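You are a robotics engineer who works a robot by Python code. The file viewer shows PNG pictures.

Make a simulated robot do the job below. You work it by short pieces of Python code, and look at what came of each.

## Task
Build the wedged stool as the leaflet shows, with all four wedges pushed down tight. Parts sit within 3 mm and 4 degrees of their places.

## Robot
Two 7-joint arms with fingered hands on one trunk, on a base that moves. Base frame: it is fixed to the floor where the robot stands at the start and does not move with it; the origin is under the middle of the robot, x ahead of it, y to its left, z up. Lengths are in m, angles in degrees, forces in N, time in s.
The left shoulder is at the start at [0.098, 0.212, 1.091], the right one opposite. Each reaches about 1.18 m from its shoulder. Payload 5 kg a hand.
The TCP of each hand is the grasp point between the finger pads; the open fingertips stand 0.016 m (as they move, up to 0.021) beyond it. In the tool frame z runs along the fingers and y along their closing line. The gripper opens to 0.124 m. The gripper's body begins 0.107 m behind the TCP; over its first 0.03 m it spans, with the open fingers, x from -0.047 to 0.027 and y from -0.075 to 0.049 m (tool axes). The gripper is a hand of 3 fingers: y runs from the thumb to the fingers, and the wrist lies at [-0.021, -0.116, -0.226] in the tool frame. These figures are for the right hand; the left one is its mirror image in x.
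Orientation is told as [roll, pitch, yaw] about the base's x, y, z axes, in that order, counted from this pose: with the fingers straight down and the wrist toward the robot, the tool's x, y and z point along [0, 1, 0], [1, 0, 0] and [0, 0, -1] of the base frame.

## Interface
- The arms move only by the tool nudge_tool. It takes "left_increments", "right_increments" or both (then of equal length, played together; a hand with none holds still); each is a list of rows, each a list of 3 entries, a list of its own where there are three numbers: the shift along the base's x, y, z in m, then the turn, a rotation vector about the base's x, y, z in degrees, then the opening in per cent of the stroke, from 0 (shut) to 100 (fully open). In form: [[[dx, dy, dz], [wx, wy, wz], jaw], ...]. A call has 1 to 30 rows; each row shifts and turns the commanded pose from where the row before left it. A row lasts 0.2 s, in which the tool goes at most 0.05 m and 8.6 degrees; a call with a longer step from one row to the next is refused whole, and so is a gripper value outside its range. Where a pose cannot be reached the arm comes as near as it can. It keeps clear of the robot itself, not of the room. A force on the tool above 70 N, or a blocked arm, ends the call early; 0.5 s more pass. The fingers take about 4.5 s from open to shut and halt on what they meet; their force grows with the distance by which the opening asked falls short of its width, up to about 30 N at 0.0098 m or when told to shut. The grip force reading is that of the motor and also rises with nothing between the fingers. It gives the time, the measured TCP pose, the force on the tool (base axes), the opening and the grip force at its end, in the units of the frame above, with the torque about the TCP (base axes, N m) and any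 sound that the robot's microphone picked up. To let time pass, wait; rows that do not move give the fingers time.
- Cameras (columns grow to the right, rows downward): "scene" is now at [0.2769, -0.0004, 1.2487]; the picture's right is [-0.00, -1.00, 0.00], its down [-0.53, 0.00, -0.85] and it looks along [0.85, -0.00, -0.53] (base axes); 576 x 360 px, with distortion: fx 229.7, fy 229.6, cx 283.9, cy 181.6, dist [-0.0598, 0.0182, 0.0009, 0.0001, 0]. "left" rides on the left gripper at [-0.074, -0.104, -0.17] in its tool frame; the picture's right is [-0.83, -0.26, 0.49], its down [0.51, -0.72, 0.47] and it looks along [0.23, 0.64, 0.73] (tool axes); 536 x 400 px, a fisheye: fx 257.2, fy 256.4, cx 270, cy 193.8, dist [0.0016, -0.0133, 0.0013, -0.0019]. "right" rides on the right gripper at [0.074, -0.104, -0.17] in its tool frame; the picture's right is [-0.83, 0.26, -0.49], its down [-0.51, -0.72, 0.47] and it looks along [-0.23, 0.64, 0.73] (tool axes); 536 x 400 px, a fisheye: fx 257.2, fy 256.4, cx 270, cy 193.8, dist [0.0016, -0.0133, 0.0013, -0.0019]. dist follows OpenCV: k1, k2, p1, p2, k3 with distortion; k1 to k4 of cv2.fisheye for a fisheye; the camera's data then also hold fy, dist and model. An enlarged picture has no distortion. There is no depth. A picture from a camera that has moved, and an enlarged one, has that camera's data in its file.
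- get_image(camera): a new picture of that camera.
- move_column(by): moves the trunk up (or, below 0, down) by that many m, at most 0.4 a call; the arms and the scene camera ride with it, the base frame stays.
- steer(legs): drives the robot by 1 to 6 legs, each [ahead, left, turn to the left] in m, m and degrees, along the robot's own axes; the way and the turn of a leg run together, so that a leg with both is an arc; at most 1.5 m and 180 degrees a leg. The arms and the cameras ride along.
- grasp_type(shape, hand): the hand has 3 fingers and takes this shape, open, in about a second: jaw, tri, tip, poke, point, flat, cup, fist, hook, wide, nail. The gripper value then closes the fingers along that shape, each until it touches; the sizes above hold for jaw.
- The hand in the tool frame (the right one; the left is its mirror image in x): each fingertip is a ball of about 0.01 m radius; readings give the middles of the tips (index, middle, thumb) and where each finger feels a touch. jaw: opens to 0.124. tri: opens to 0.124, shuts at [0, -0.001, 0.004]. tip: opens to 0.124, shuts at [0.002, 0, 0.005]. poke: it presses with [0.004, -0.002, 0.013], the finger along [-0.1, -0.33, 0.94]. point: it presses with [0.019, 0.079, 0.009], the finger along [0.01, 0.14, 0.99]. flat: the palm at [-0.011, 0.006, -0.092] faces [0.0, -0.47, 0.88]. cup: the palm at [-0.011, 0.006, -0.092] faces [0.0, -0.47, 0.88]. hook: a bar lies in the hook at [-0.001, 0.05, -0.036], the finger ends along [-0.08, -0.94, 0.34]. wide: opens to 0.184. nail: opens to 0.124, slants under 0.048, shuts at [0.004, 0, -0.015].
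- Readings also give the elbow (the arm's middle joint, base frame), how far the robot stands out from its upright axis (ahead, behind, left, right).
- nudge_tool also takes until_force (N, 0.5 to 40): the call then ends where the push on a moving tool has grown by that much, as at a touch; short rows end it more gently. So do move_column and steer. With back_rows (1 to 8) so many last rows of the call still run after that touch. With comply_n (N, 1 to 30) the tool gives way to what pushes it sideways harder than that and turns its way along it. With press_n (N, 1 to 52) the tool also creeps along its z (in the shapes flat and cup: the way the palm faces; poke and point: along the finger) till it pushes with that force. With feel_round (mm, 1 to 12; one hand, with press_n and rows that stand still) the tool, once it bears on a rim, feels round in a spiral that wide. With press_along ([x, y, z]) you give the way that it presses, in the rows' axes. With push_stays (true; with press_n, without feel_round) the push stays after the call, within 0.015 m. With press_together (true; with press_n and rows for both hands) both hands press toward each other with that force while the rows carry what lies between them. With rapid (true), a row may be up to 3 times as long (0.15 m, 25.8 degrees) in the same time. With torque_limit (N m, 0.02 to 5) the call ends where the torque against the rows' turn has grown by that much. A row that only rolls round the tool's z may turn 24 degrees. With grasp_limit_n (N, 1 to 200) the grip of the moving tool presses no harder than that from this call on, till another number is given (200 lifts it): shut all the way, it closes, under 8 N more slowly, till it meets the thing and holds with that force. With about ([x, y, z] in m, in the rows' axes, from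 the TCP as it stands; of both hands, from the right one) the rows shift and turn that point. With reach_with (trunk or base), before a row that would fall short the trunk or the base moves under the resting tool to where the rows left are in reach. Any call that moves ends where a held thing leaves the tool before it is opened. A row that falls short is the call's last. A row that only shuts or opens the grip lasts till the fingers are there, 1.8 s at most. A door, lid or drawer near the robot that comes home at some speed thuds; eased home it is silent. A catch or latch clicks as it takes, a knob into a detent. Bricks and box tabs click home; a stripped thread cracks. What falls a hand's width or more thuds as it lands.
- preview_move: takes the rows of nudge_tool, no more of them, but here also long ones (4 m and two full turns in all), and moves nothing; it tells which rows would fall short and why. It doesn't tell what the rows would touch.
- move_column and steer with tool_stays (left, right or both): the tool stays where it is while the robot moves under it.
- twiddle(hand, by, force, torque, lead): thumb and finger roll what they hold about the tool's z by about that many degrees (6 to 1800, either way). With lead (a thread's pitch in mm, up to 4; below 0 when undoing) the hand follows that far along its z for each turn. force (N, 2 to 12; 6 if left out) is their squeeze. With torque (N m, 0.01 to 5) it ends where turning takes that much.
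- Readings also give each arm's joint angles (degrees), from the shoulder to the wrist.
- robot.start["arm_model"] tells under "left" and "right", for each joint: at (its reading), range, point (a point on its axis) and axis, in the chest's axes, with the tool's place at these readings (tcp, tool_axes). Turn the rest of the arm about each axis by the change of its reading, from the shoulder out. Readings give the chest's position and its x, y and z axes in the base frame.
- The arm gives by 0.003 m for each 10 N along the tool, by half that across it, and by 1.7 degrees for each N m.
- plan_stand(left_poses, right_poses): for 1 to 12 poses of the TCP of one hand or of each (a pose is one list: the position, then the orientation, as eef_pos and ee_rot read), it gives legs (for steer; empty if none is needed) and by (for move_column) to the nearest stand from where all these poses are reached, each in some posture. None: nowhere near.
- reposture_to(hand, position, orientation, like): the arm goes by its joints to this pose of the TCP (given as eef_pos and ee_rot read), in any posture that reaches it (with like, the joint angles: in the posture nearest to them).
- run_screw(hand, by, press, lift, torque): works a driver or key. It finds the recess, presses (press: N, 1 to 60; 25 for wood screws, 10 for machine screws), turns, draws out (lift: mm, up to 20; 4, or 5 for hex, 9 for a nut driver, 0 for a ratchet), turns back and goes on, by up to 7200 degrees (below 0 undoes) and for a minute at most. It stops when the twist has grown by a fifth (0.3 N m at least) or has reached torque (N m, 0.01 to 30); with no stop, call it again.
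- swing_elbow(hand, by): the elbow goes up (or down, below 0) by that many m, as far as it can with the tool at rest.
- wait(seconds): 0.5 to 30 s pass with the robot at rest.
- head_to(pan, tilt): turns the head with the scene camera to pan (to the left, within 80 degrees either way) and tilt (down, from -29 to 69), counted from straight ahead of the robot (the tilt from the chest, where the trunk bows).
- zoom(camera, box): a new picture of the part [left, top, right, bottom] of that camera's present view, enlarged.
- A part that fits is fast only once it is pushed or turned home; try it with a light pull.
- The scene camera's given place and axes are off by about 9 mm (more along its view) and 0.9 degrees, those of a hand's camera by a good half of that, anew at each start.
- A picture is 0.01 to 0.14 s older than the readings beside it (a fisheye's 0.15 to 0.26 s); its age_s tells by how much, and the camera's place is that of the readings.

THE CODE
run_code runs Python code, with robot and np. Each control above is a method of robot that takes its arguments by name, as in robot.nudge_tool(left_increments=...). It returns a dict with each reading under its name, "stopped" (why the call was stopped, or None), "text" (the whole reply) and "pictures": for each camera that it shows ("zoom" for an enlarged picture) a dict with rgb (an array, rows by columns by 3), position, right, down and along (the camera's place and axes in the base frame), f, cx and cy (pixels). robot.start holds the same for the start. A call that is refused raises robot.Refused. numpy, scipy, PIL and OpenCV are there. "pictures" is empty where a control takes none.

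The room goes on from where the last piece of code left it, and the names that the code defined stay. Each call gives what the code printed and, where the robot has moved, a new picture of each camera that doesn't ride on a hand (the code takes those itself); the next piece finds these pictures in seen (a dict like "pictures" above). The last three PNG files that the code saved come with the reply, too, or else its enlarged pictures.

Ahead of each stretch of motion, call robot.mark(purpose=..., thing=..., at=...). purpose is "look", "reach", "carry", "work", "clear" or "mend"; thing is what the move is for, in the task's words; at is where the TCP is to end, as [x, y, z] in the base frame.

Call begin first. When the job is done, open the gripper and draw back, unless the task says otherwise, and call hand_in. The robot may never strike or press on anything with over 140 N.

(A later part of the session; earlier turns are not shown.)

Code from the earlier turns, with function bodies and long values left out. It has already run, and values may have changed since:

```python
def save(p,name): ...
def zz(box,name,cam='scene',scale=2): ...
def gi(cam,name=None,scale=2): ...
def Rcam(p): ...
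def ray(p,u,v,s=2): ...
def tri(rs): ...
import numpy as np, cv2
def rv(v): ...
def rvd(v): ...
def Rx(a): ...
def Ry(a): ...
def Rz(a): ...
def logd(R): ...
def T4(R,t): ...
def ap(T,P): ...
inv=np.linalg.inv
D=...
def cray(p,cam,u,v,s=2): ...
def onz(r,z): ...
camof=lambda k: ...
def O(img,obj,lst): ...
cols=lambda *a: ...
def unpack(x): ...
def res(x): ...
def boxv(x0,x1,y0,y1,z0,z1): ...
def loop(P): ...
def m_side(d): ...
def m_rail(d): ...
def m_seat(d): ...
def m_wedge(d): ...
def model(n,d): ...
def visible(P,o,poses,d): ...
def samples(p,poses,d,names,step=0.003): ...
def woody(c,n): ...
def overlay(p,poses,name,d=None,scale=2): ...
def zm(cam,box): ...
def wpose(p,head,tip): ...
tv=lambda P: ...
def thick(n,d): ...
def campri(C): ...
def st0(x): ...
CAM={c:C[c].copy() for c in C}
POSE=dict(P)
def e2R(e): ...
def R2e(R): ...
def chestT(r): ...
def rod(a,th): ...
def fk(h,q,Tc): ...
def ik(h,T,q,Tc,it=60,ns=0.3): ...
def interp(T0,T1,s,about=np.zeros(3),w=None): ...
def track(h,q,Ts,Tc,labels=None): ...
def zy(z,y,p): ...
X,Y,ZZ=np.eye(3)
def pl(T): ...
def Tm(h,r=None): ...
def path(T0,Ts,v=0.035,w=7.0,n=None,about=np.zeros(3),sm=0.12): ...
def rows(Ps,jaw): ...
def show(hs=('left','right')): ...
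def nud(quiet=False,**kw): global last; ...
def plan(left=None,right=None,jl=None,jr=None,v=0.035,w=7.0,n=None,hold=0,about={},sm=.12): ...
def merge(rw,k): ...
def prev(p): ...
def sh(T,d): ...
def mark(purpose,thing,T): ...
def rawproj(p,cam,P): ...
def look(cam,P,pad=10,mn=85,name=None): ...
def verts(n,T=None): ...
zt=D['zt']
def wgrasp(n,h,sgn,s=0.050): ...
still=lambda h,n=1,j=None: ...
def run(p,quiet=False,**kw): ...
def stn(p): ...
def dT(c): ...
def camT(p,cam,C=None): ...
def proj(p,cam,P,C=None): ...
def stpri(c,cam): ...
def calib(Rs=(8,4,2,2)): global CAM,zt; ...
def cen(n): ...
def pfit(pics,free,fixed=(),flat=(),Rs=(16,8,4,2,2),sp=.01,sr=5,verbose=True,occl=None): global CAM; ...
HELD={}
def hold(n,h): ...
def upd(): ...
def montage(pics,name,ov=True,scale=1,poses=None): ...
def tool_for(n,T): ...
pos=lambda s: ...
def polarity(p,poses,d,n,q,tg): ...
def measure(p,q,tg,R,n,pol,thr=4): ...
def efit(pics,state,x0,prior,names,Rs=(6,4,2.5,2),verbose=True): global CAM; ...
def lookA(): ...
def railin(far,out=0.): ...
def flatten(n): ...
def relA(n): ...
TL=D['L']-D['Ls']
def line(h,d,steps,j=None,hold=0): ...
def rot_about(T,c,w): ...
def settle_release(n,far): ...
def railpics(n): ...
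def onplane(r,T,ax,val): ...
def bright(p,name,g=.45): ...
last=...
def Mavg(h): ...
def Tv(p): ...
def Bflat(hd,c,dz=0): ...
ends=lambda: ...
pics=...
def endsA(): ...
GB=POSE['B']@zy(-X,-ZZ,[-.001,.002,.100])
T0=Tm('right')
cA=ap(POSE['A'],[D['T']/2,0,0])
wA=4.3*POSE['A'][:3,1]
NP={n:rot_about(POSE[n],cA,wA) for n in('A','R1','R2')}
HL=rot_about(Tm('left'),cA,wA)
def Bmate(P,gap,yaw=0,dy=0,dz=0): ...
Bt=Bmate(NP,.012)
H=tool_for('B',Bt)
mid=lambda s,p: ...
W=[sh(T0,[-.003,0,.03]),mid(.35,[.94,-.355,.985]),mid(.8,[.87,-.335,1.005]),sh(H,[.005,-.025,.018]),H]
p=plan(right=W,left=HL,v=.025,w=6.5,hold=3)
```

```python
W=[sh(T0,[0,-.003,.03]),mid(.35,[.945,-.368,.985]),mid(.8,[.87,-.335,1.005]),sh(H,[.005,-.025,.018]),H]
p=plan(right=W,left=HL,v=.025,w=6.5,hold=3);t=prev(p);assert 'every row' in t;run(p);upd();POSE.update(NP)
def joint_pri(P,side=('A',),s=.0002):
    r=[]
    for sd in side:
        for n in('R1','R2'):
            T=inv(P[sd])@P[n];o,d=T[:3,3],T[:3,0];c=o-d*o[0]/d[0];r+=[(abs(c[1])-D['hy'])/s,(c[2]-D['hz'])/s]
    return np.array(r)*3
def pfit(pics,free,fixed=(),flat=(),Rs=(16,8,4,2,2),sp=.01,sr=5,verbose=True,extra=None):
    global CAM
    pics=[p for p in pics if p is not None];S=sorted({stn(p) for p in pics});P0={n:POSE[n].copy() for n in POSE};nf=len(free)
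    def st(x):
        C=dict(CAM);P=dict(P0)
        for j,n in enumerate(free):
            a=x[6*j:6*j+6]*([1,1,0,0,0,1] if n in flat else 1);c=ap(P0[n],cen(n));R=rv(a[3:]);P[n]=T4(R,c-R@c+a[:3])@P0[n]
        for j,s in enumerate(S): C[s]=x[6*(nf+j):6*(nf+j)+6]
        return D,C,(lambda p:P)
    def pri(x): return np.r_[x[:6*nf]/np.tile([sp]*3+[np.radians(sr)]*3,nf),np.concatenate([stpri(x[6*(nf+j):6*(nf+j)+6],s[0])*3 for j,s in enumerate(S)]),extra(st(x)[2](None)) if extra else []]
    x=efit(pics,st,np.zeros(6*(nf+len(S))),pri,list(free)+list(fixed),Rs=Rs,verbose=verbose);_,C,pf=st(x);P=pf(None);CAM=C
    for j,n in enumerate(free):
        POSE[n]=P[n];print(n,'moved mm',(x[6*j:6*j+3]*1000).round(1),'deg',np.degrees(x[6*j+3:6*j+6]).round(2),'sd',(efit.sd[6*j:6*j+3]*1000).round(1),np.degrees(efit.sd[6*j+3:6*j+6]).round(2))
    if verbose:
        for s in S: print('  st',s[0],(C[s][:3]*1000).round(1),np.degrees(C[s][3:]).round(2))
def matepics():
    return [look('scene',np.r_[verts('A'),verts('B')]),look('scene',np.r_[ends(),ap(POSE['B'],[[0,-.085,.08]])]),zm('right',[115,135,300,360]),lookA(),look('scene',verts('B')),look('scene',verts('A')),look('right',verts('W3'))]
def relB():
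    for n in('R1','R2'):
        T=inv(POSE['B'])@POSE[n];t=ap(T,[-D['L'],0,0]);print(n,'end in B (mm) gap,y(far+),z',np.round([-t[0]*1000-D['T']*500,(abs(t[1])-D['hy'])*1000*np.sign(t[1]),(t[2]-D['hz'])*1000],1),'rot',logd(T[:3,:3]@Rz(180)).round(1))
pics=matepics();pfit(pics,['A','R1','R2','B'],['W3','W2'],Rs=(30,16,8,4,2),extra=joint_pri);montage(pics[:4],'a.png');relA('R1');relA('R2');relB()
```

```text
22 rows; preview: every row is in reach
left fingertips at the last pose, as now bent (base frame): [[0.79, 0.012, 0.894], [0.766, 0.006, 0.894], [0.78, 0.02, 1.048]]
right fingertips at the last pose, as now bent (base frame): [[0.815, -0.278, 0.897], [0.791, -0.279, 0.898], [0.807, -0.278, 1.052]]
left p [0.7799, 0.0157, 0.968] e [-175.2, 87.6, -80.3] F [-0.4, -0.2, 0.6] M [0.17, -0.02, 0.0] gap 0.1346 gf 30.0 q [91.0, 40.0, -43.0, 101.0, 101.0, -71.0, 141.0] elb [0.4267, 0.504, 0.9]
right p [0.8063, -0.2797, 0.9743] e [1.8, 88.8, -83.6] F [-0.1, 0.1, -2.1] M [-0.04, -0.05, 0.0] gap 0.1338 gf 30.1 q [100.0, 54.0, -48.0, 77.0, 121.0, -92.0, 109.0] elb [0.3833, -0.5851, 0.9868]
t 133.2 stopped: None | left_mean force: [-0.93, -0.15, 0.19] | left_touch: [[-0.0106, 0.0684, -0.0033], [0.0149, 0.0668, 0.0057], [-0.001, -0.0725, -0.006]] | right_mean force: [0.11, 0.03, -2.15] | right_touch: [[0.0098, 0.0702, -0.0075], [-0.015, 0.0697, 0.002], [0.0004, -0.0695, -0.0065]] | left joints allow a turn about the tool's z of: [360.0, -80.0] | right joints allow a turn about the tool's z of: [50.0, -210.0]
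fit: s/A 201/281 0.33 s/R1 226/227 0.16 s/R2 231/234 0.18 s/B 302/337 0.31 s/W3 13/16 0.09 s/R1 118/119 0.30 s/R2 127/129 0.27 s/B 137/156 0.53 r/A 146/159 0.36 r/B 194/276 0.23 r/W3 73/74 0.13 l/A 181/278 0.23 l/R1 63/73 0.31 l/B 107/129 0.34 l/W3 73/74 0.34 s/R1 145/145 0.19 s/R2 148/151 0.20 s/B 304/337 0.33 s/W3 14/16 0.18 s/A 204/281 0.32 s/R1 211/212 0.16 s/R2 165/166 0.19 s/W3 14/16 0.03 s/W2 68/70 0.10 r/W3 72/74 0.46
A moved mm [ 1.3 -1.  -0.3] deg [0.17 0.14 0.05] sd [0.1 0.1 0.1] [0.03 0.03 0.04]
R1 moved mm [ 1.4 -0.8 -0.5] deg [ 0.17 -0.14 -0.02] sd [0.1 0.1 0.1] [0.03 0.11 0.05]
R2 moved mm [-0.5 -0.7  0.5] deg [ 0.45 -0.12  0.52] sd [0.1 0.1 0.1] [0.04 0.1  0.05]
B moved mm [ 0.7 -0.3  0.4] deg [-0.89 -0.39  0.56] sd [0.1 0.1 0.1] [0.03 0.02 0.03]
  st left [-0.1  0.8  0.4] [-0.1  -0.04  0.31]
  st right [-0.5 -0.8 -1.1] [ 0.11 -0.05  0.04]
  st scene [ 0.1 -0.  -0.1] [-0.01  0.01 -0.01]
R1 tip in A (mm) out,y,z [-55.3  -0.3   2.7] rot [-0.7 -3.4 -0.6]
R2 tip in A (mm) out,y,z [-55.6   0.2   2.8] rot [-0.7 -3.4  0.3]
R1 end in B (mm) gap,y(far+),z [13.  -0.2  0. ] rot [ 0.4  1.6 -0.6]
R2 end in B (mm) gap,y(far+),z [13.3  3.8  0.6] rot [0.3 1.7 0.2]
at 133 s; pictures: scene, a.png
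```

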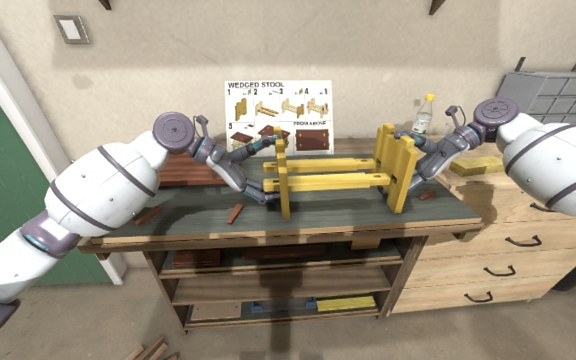

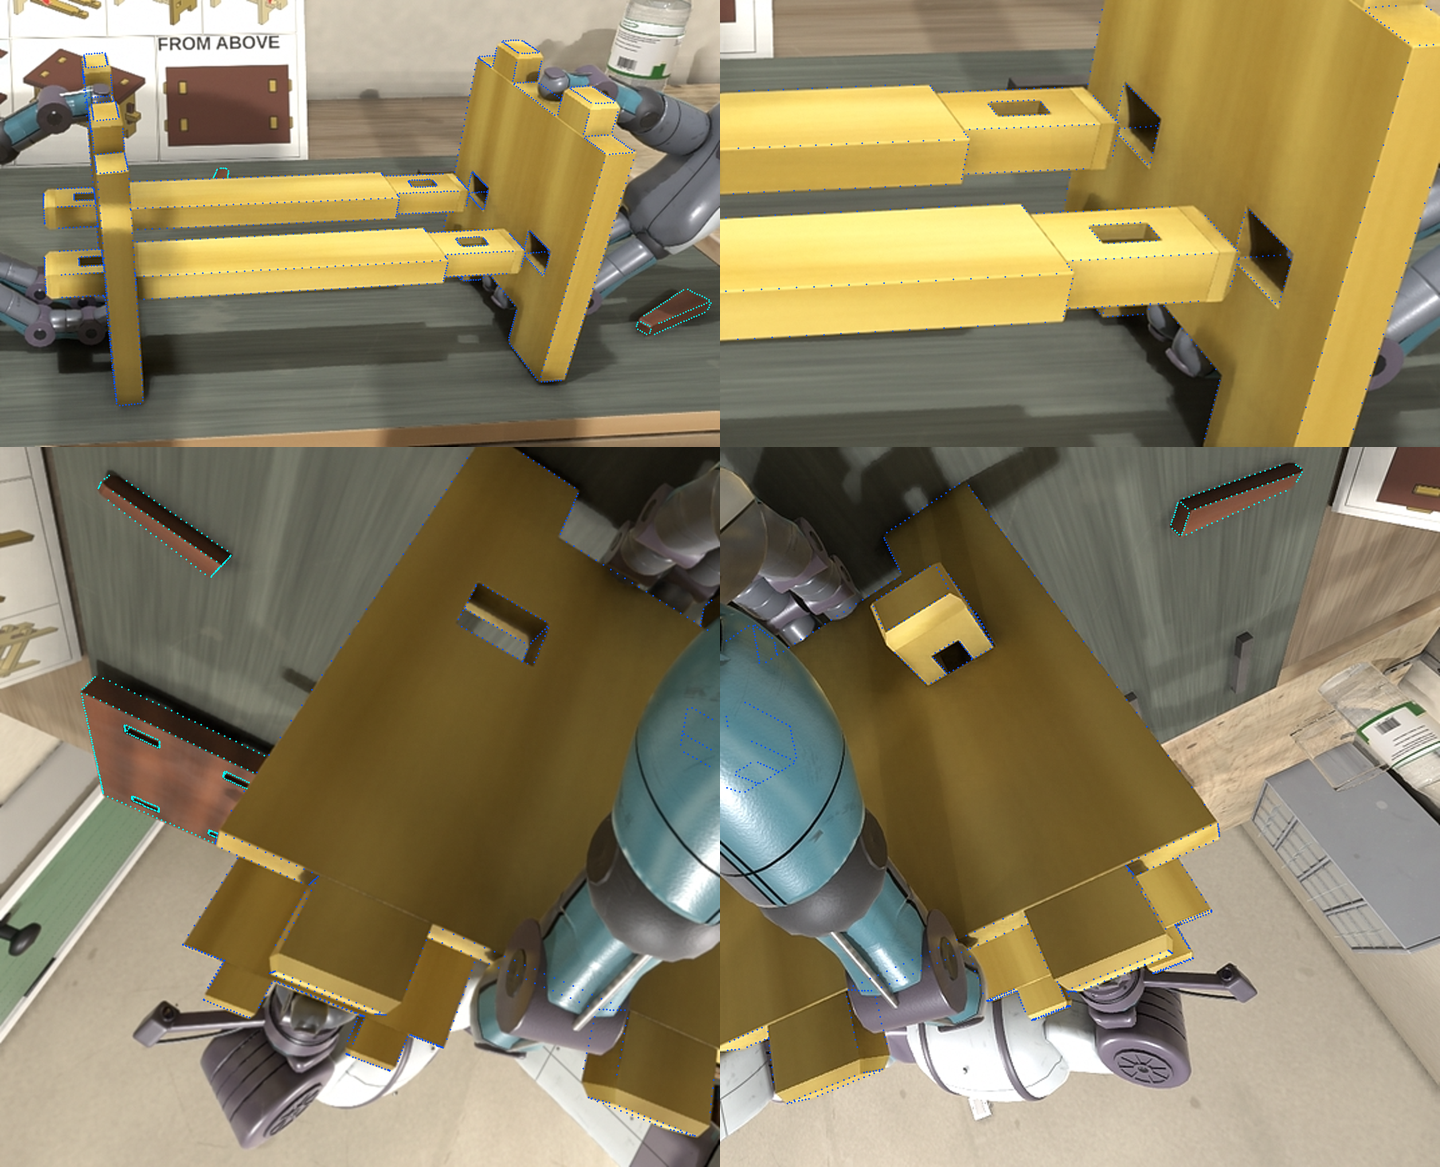

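```python
hold('B','right');P0=dict(POSE);mark('work','second side',tool_for('B',Bmate(P0,-TL)))
W=[tool_for('B',Bmate(P0,g,4,dy)) for g,dy in((.0055,-.0017),(.0005,-.0017),(-.002,.0015))]
run(plan(right=W,v=.0025,w=1.5,sm=.04,hold=3),until_force=3);upd()
pics=matepics();pfit(pics,['A','R1','R2','B'],['W3','W2'],Rs=(16,8,4,2),extra=joint_pri,verbose=False);montage(pics[1:3],'a.png');relA('R1');relA('R2');relB()
```

```text
right p [0.8086, -0.2649, 0.9736] e [-156.4, 89.3, 122.1] F [0.5, -2.1, -1.6] M [-0.08, 0.0, 0.07] gap 0.1339 gf 30.0 q [101.0, 51.0, -48.0, 74.0, 122.0, -95.0, 106.0] elb [0.3991, -0.5678, 0.9782]
t 135.8 stopped: None | left_mean force: [-0.09, 0.79, 0.58] | left_touch: [[-0.0096, 0.0683, -0.0027], [0.0154, 0.067, 0.0047], [-0.001, -0.0723, -0.0056]] | right_mean force: [-0.22, -2.52, -1.68] | right_touch: [[0.0089, 0.0701, -0.0074], [-0.0163, 0.0702, 0.0025], [-0.001, -0.0707, -0.0056]] | right joints allow a turn about the tool's z of: [40.0, -200.0]
A moved mm [-0.   0.3 -0. ] deg [ 0.02 -0.04  0.17] sd [0.1 0.1 0.1] [0.03 0.03 0.04]
R1 moved mm [ 1.1  0.5 -0.2] deg [0.11 0.   0.59] sd [0.1 0.1 0.1] [0.03 0.11 0.04]
R2 moved mm [ 0.5  0.2 -0.1] deg [ 0.05 -0.08  0.25] sd [0.1 0.1 0.1] [0.04 0.1  0.05]
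B moved mm [-0.3  1.1 -0.5] deg [0.04 0.43 1.39] sd [0.1 0.1 0.1] [0.04 0.03 0.03]
R1 tip in A (mm) out,y,z [-55.3   0.1   2.8] rot [-0.7 -3.5 -0.1]
R2 tip in A (mm) out,y,z [-55.6   0.2   2.9] rot [-0.7 -3.4  0.3]
R1 end in B (mm) gap,y(far+),z [-7.  -0.3  0.3] rot [ 1.1 -0.2 -5.3]
R2 end in B (mm) gap,y(far+),z [1.2 2.5 0.2] rot [ 1.1 -0.3 -4.8]
at 136 s; pictures: scene, a.png
```

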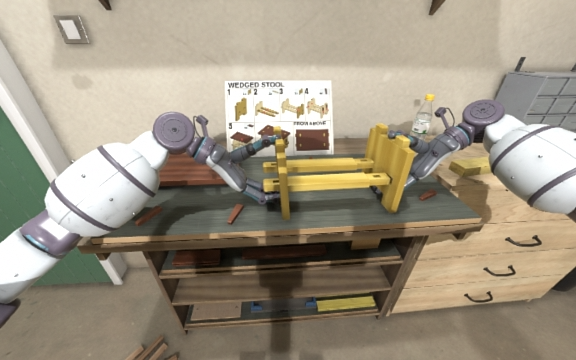

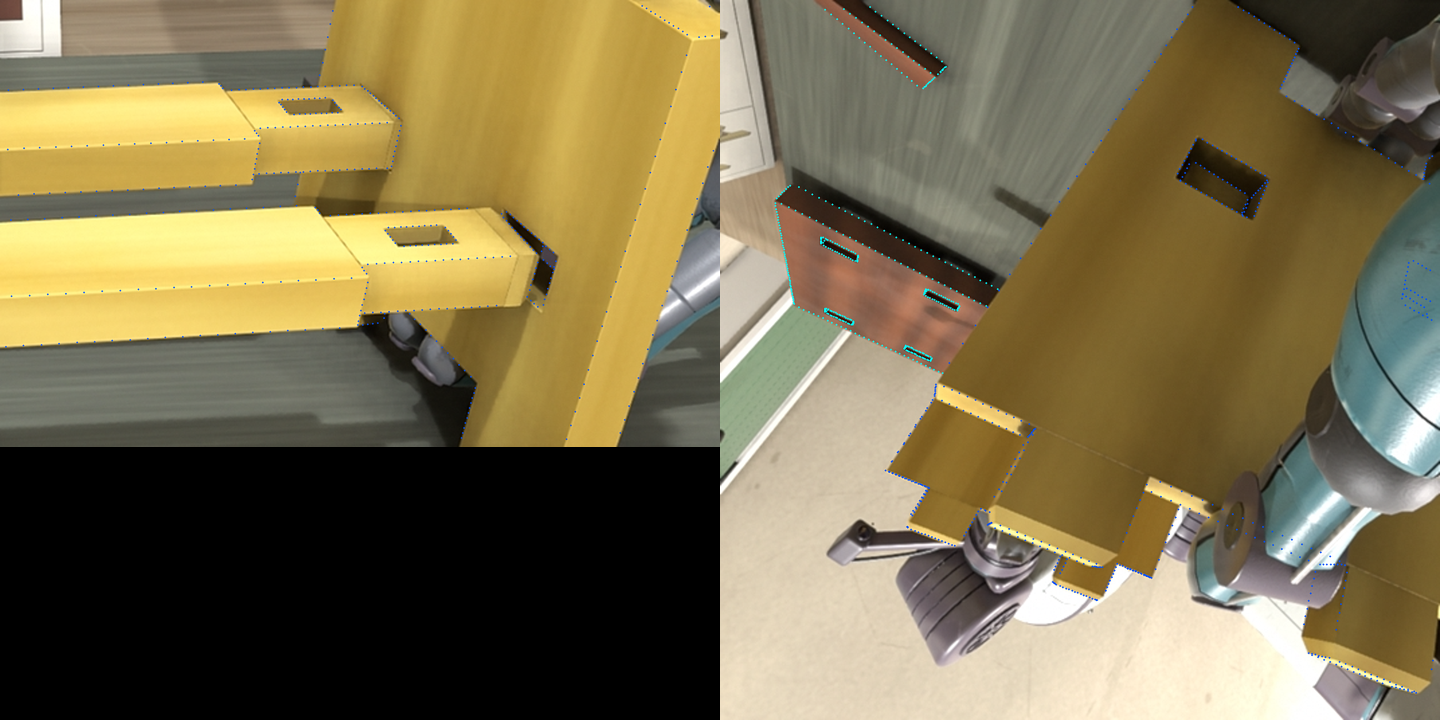

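```python
hold('B','right');bx,by=POSE['B'][:3,0],POSE['B'][:3,1]
nud(right_increments=[[(bx*.001+by*.001).tolist(),[0,0,0],0],[(by*.002).tolist(),[0,0,0],0]]+still('right',3));upd()
pics=matepics();pfit(pics,['A','R1','R2','B'],['W3','W2'],Rs=(16,8,4,2),extra=joint_pri,verbose=False);montage(pics[1:3],'a.png');relA('R1');relA('R2');relB()
```

```text
right p [0.8122, -0.2636, 0.9728] e [-154.1, 89.4, 124.3] F [0.0, -1.6, -2.2] M [-0.07, -0.01, 0.06] gap 0.1341 gf 30.3 q [101.0, 51.0, -48.0, 74.0, 122.0, -95.0, 106.0] elb [0.4006, -0.5624, 0.9808]
t 136.9 stopped: None | left_mean force: [-0.07, 1.23, 0.45] | left_touch: [[-0.0101, 0.0678, -0.003], [0.0154, 0.0666, 0.0048], [-0.0018, -0.072, -0.0059]] | right_mean force: [-0.03, -2.08, -2.03] | right_touch: [[0.0089, 0.0689, -0.0073], [-0.0168, 0.0698, 0.0022], [0.0007, -0.0706, -0.0059]] | right joints allow a turn about the tool's z of: [40.0, -200.0]
A moved mm [-0.   0.2  0.2] deg [-0.08  0.01  0.21] sd [0.1 0.1 0.1] [0.03 0.03 0.04]
R1 moved mm [1.2 0.5 0.4] deg [-0.14 -0.01  0.63] sd [0.1 0.1 0.1] [0.03 0.11 0.04]
R2 moved mm [ 1.3 -0.   0.3] deg [-0.08 -0.03  0.65] sd [0.1 0.1 0.1] [0.03 0.1  0.05]
B moved mm [-0.6 -0.9  1.5] deg [ 0.25 -0.15  0.24] sd [0.1 0.1 0.1] [0.04 0.03 0.03]
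R1 tip in A (mm) out,y,z [-55.4   0.4   2.8] rot [-0.7 -3.4  0.3]
R2 tip in A (mm) out,y,z [-55.4   0.6   2.8] rot [-0.8 -3.4  0.8]
R1 end in B (mm) gap,y(far+),z [-6.8 -0.4  0.3] rot [ 0.9 -0.5 -4.8]
R2 end in B (mm) gap,y(far+),z [1.1 2.5 0.1] rot [ 0.9 -0.5 -4.3]
at 137 s; pictures: scene, a.png
```

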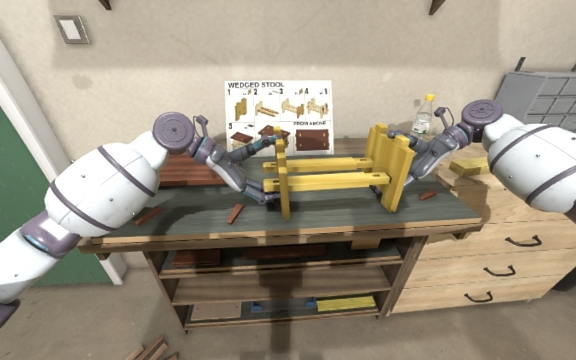

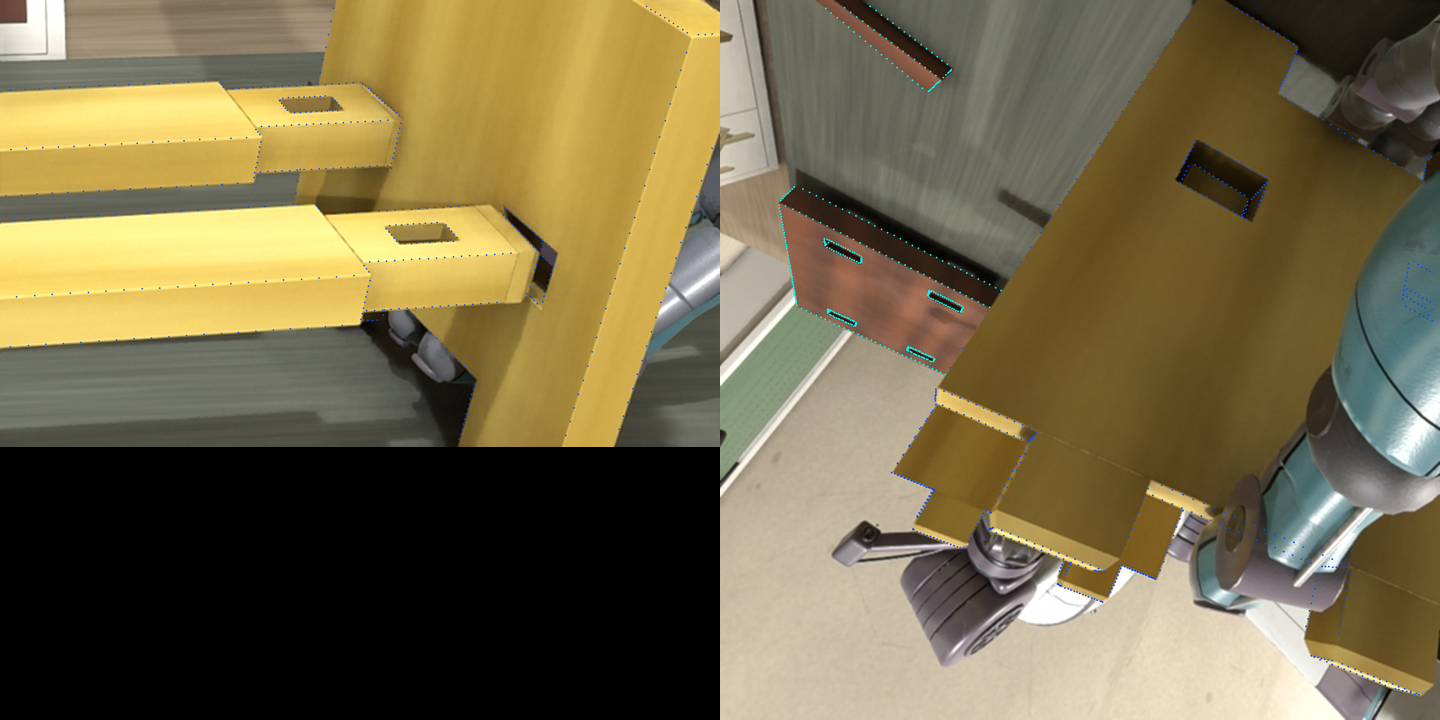

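```python
hold('B','right');cF=ap(POSE['B'],[-D['T']/2,D['hy'],D['hz']])
H1=sh(rot_about(Tm('right'),cF,[0,0,1.5]),bx*.0012);H2=sh(H1,by*.003)
run(plan(right=[H1,H2],v=.002,w=1.5,sm=.02,hold=3));upd()
pics=matepics();pfit(pics,['A','R1','R2','B'],['W3','W2'],Rs=(16,8,4,2),extra=joint_pri,verbose=False);montage(pics[1:3],'a.png');relA('R1');relA('R2');relB()
```

```text
right p [0.8167, -0.2658, 0.9729] e [-149.7, 89.4, 130.1] F [-0.8, -0.6, -3.4] M [0.0, 0.0, 0.02] gap 0.1333 gf 29.8 q [102.0, 50.0, -48.0, 72.0, 122.0, -97.0, 105.0] elb [0.4076, -0.5558, 0.9803]
t 138.6 stopped: None | left_mean force: [-0.53, 0.85, 0.71] | left_touch: [[-0.0099, 0.0684, -0.0029], [0.0146, 0.067, 0.005], [-0.0008, -0.0716, -0.0064]] | right_mean force: [-0.47, -0.04, -2.13] | right_touch: [[0.0092, 0.0694, -0.0063], [-0.0153, 0.0691, 0.0028], [-0.0004, -0.0702, -0.0055]] | right joints allow a turn about the tool's z of: [30.0, -200.0]
A moved mm [ 0.1 -0.1 -0.1] deg [ 0.03 -0.01  0.04] sd [0.1 0.1 0.1] [0.03 0.03 0.04]
R1 moved mm [ 1.7 -0.1 -0.1] deg [0.04 0.02 0.85] sd [0.1 0.1 0.1] [0.03 0.11 0.04]
R2 moved mm [-5.9 -1.   3.4] deg [-1.84  0.82 -3.14] sd [0.2 0.1 0.2] [0.08 0.12 0.12]
B moved mm [-0.3  0.8  0.3] deg [ 0.2  -0.05 -2.02] sd [0.1 0.1 0.1] [0.04 0.03 0.03]
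R1 tip in A (mm) out,y,z [-55.1   1.    2.8] rot [-0.7 -3.4  1.1]
R2 tip in A (mm) out,y,z [-55.   -2.    1.4] rot [ 0.4 -1.6 -2.4]
R1 end in B (mm) gap,y(far+),z [-4.8 -0.3 -0.4] rot [ 0.8 -0.6 -3.3]
R2 end in B (mm) gap,y(far+),z [  3.7 -16.1   7.9] rot [-0.2 -2.3 -6.8]
at 139 s; pictures: scene, a.png
```

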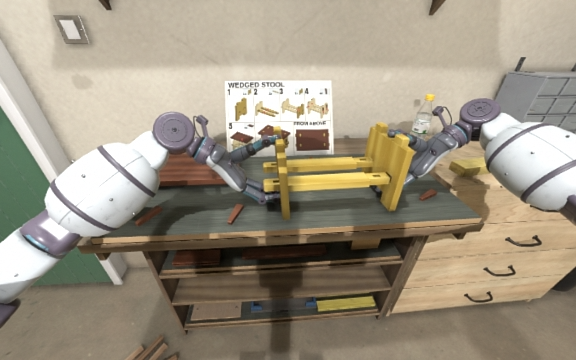

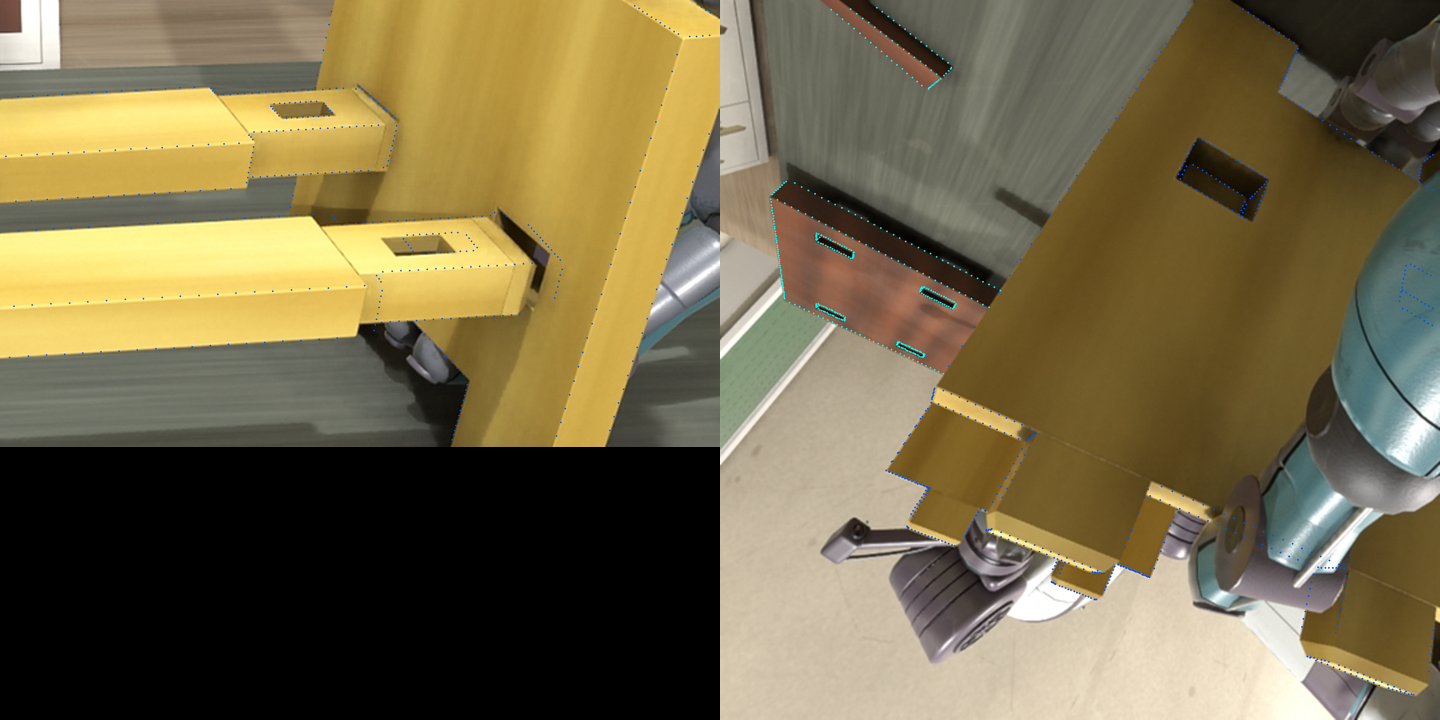

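```python
R=rvd([-.8,-3.4,.8]);POSE['R2']=POSE['A']@T4(R,np.array([.0554-D['T']/2,D['hy']+.0006,D['hz']+.0028])-R@[D['L'],0,0])
pfit(pics,['A','R1','R2','B'],['W3','W2'],Rs=(6,4,3,2),extra=joint_pri,sp=.002,sr=1);montage(pics[1:3],'a.png');relA('R1');relA('R2');relB()
```

```text
fit: s/A 210/281 0.35 s/R1 220/224 0.15 s/R2 230/241 0.20 s/B 256/297 0.25 s/W3 11/14 0.09 s/R1 107/107 0.37 s/R2 120/129 0.32 s/B 100/112 0.44 r/A 107/118 0.24 r/R1 7/13 0.22 r/B 170/268 0.21 r/W3 51/52 0.13 l/A 178/276 0.24 l/R1 59/71 0.24 l/B 121/127 0.24 l/W3 73/74 0.20 s/R1 138/139 0.21 s/R2 146/157 0.27 s/B 252/297 0.32 s/W3 11/14 0.09 s/A 211/281 0.38 s/R1 222/224 0.17 s/R2 169/174 0.20 s/B 24/28 0.11 s/W3 11/14 0.17 s/W2 68/70 0.10 r/W3 65/66 0.35
A moved mm [ 0.  0. -0.] deg [ 0.   -0.    0.02] sd [0.1 0.1 0.1] [0.03 0.03 0.04]
R1 moved mm [-0.  0.  0.] deg [-0.01 -0.   -0.02] sd [0.1 0.1 0.1] [0.03 0.11 0.04]
R2 moved mm [-0.6  0.1  0. ] deg [ 0.01  0.04 -0.34] sd [0.1 0.1 0.1] [0.04 0.1  0.05]
B moved mm [ 0. -0.  0.] deg [0.01 0.   0.01] sd [0.1 0.1 0.1] [0.04 0.03 0.03]
  st left [-0.1  0.7  0.3] [-0.15 -0.03  0.27]
  st right [ 0.5 -1.4 -0.4] [0.05 0.08 0.05]
  st scene [ 0.1 -0.  -0.2] [-0.    0.02 -0.02]
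R1 tip in A (mm) out,y,z [-55.1   1.    2.7] rot [-0.7 -3.4  1.1]
R2 tip in A (mm) out,y,z [-55.5   0.3   2.9] rot [-0.7 -3.4  0.4]
R1 end in B (mm) gap,y(far+),z [-4.8 -0.4 -0.4] rot [ 0.8 -0.6 -3.3]
R2 end in B (mm) gap,y(far+),z [ 2.8 -2.7 -0.6] rot [ 0.8 -0.6 -4. ]
at 139 s; pictures: a.png
```

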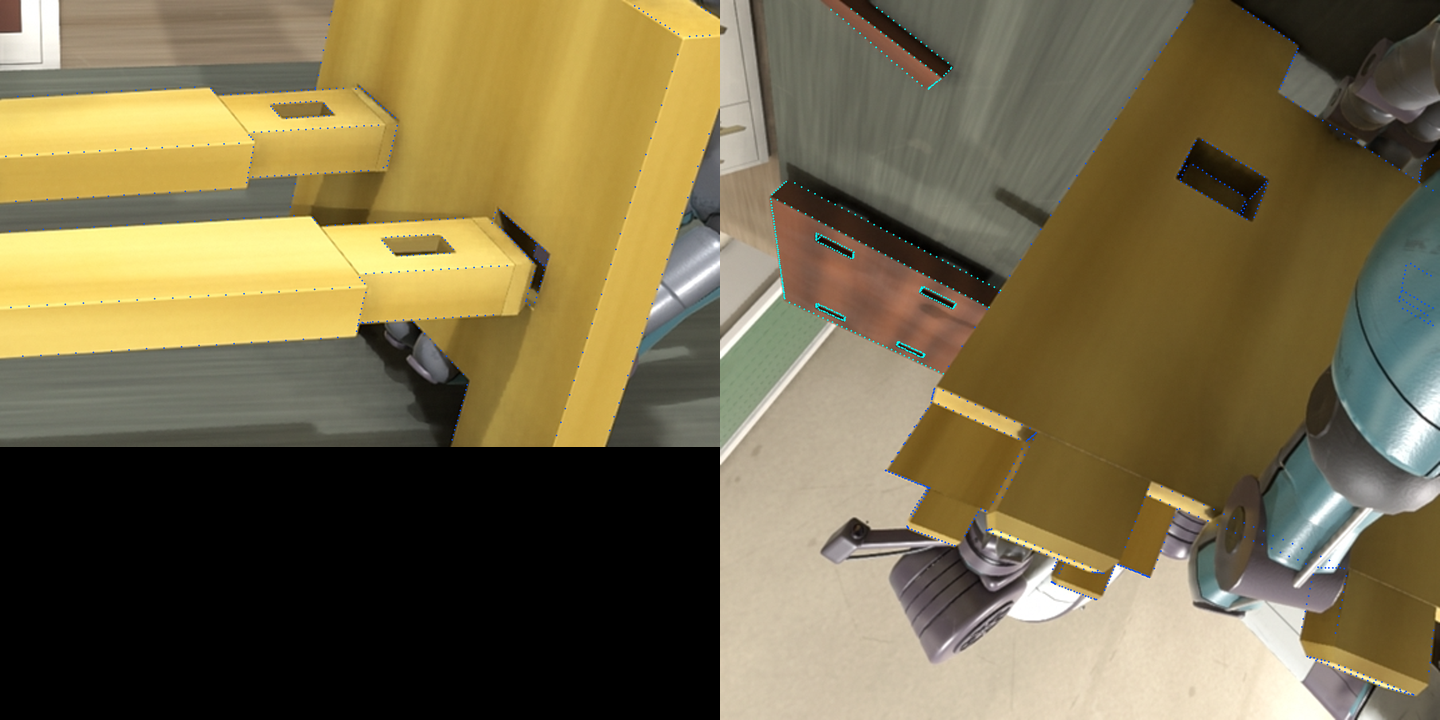

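```python
hold('B','right');bx,by=POSE['B'][:3,0],POSE['B'][:3,1];cF=ap(POSE['B'],[-D['T']/2,D['hy']-.0024,D['hz']]);ax=POSE['R2'][:3,0]
H1=sh(Tm('right'),-by*.0024-ZZ*.0004);H2=sh(rot_about(H1,cF,[0,0,-3.5]),ax*.001);H3=sh(H2,ax*.008)
run(plan(right=[H1,H2,H3],v=.002,w=1.2,sm=.02,hold=3),until_force=3);upd()
def refit(Rs=(12,6,4,2)):
    global pics
    pics=matepics();pfit(pics,['A','R1','R2','B'],['W3','W2'],Rs=Rs,extra=joint_pri,sp=.002,sr=1,verbose=False);montage(pics[:4],'a.png');relA('R1');relA('R2');relB()
refit()
```

```text
right p [0.8112, -0.2532, 0.972] e [-148.2, 89.6, 128.6] F [-1.0, -0.1, -3.3] M [0.02, 0.0, 0.02] gap 0.133 gf 29.6 q [100.0, 51.0, -48.0, 76.0, 121.0, -93.0, 109.0] elb [0.3952, -0.5664, 0.9745]
t 141.6 stopped: None | left_mean force: [0.0, 0.58, 0.72] | left_touch: [[-0.0102, 0.0679, -0.0029], [0.0151, 0.0668, 0.0048], [-0.0011, -0.0728, -0.0062]] | right_mean force: [-0.43, 0.3, -2.55] | right_touch: [[0.0094, 0.0689, -0.0064], [-0.0154, 0.0687, 0.0032], [0.0004, -0.0716, -0.0063]] | right joints allow a turn about the tool's z of: [40.0, -210.0]
A moved mm [ 0.1  0.1 -0.1] deg [-0.02  0.01 -0.06] sd [0.1 0.1 0.1] [0.03 0.03 0.04]
R1 moved mm [-0.6  0.1  0. ] deg [-0.05  0.07 -0.31] sd [0.1 0.1 0.1] [0.03 0.11 0.03]
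R2 moved mm [0.2 0.1 0.3] deg [-0.19  0.11  0.05] sd [0.1 0.1 0.1] [0.04 0.1  0.06]
B moved mm [ 1.4 -0.5  0.6] deg [ 0.02  0.56 -0.41] sd [0.1 0.1 0.1] [0.03 0.02 0.03]
R1 tip in A (mm) out,y,z [-55.2   0.8   2.8] rot [-0.7 -3.4  0.8]
R2 tip in A (mm) out,y,z [-55.5   0.4   2.7] rot [-0.6 -3.3  0.6]
R1 end in B (mm) gap,y(far+),z [-14.5   0.6   0.4] rot [ 1.2 -0.5 -0.3]
R2 end in B (mm) gap,y(far+),z [-12.6  -0.4   0.1] rot [ 1.2 -0.7 -0.5]
at 142 s; pictures: scene, a.png
```

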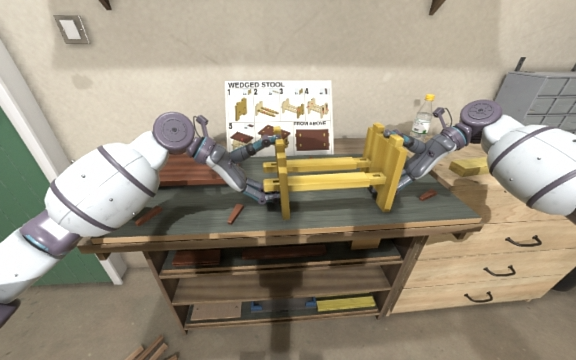

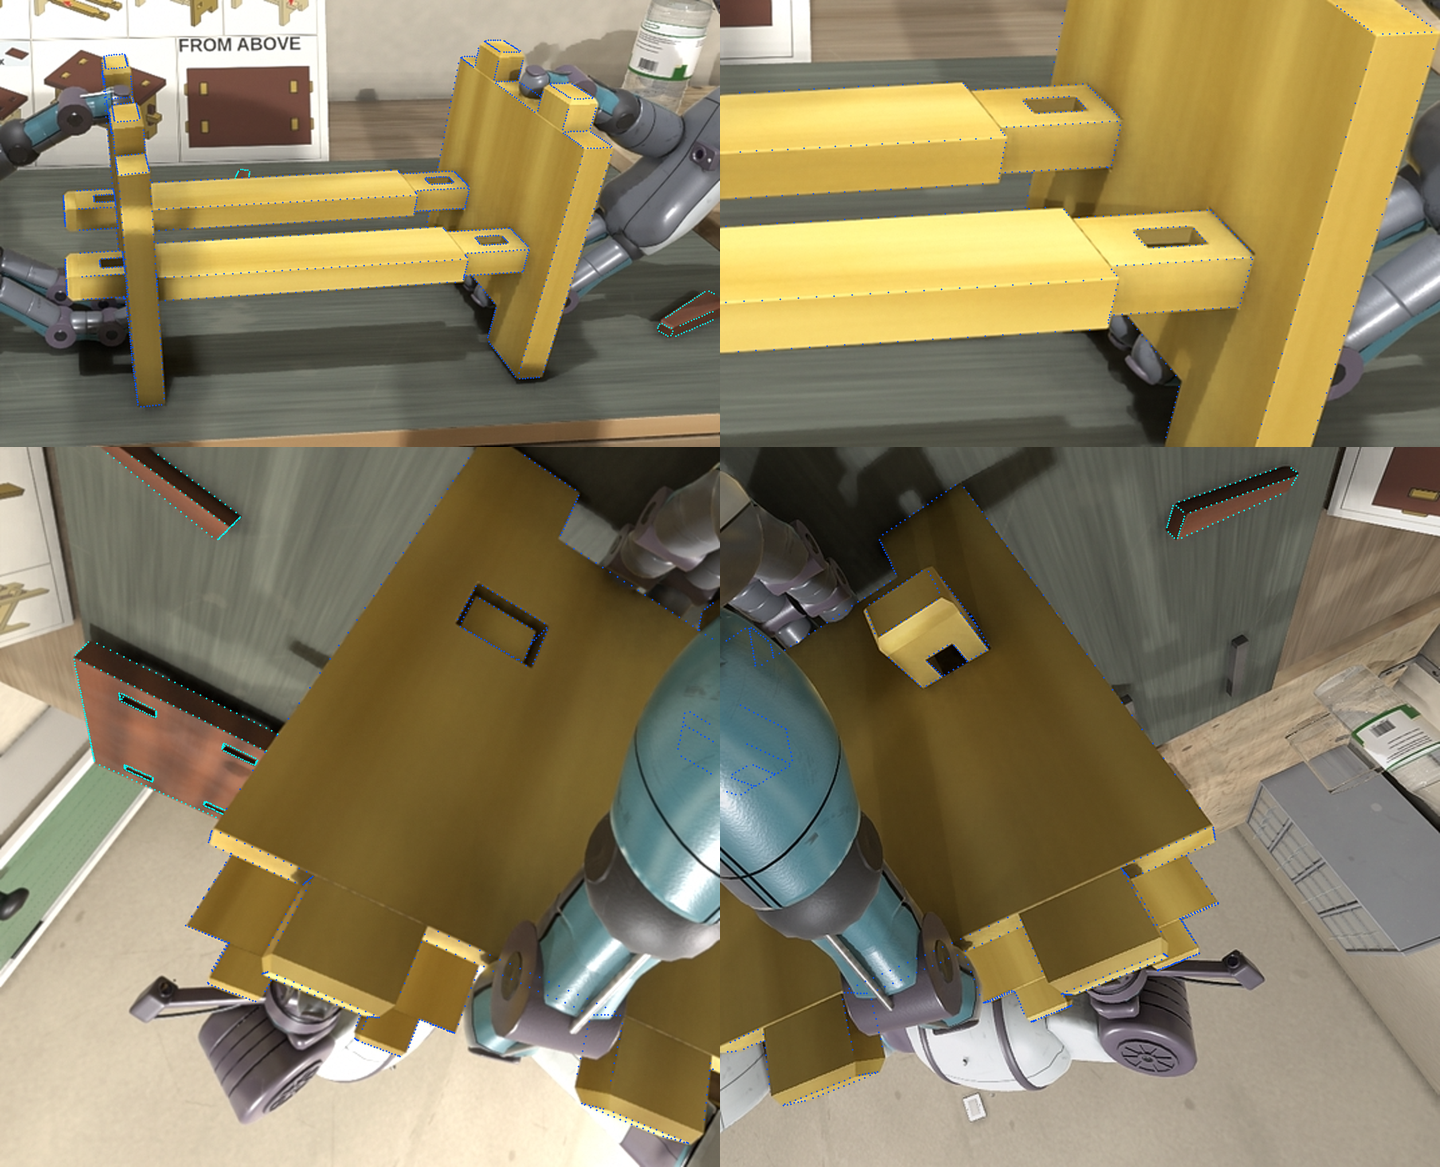

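```python
hold('B','right');hold('A','left')
cA=ap(POSE['A'],[D['T']/2,0,0]);tilt=np.degrees(np.arcsin(POSE['A'][2,0]));Af=rot_about(POSE['A'],cA,tilt*POSE['A'][:3,1]);print(tilt,Af)
def Bfrom(A,gap=0): return A@T4(Rz(180),[-(2*D['Ls']+D['T']+gap),0,0])
def Rfrom(A,far): return A@T4(np.eye(3),[-D['T']/2-D['Ls'],-D['hy'] if far else D['hy'],D['hz']])
Bf=sh(Bfrom(Af,.004),[0,0,.001]);mark('work','second side',tool_for('B',Bf))
run(plan(left=tool_for('A',Af),right=tool_for('B',Bf),v=.005,w=1,hold=3),until_force=6);upd();POSE['R1']=Rfrom(POSE['A'],1);POSE['R2']=Rfrom(POSE['A'],0)
refit((16,8,4,2));print(POSE['A'],POSE['B'],sep='\n')
```

```text
-4.085951192668031 [[-0.0973 -0.9953  0.0017  0.7817]
 [ 0.9953 -0.0973  0.0002  0.0039]
 [-0.      0.0017  1.      0.8704]
 [ 0.      0.      0.      1.    ]]
left p [0.7822, 0.0083, 0.9677] e [-3.2, 88.5, 91.6] F [0.2, 0.5, -2.4] M [0.0, 0.01, 0.0] gap 0.1346 gf 29.9 q [94.0, 40.0, -45.0, 101.0, 99.0, -73.0, 144.0] elb [0.4352, 0.4968, 0.9085]
right p [0.8064, -0.2202, 0.9695] e [162.0, 89.3, 77.8] F [-0.1, -0.4, -3.2] M [-0.02, 0.02, 0.0] gap 0.1329 gf 29.8 q [99.0, 51.0, -48.0, 81.0, 120.0, -88.0, 112.0] elb [0.3954, -0.5674, 0.968]
t 144.9 stopped: None | left_mean force: [0.43, 0.38, -2.4] | left_touch: [[-0.01, 0.068, -0.003], [0.0151, 0.0671, 0.0046], [-0.0001, -0.0722, -0.0063]] | right_mean force: [0.02, -0.77, -3.28] | right_touch: [[0.0089, 0.0689, -0.0075], [-0.0145, 0.0691, 0.0025], [-0.0006, -0.0707, -0.0058]] | left joints allow a turn about the tool's z of: [360.0, -80.0] | right joints allow a turn about the tool's z of: [60.0, -210.0]
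A moved mm [-1.4  0.3  0.5] deg [ 0.1  -0.18 -0.17] sd [0.1 0.1 0.1] [0.03 0.03 0.04]
R1 moved mm [-0.5 -0.3 -0. ] deg [ 0.34 -0.75  0.51] sd [0.1 0.1 0.1] [0.03 0.11 0.03]
R2 moved mm [-0.6 -0.1 -0.2] deg [ 0.37 -0.83  0.39] sd [0.1 0.1 0.1] [0.04 0.11 0.05]
B moved mm [-1.3  0.7 -0.6] deg [ 0.06 -0.44  0.18] sd [0.1 0.1 0.1] [0.03 0.03 0.03]
R1 tip in A (mm) out,y,z [-56.    0.7  -0. ] rot [-0.6 -0.2  0.7]
R2 tip in A (mm) out,y,z [-55.9   0.5   0.1] rot [-0.7 -0.2  0.6]
R1 end in B (mm) gap,y(far+),z [-54.    0.6  -0.1] rot [ 0.5 -0.3  0.1]
R2 end in B (mm) gap,y(far+),z [-53.1   0.2   0.1] rot [ 0.5 -0.3 -0.1]
[[-0.091  -0.9959 -0.0015  0.782 ]
 [ 0.9958 -0.091   0.0052  0.0029]
 [-0.0053 -0.001   1.      0.8706]
 [ 0.      0.      0.      1.    ]]
[[ 0.1018  0.9948 -0.003   0.8043]
 [-0.9948  0.1018 -0.0033 -0.2183]
 [-0.0029  0.0033  1.      0.8712]
 [ 0.      0.      0.      1.    ]]
at 145 s; pictures: scene, a.png
```

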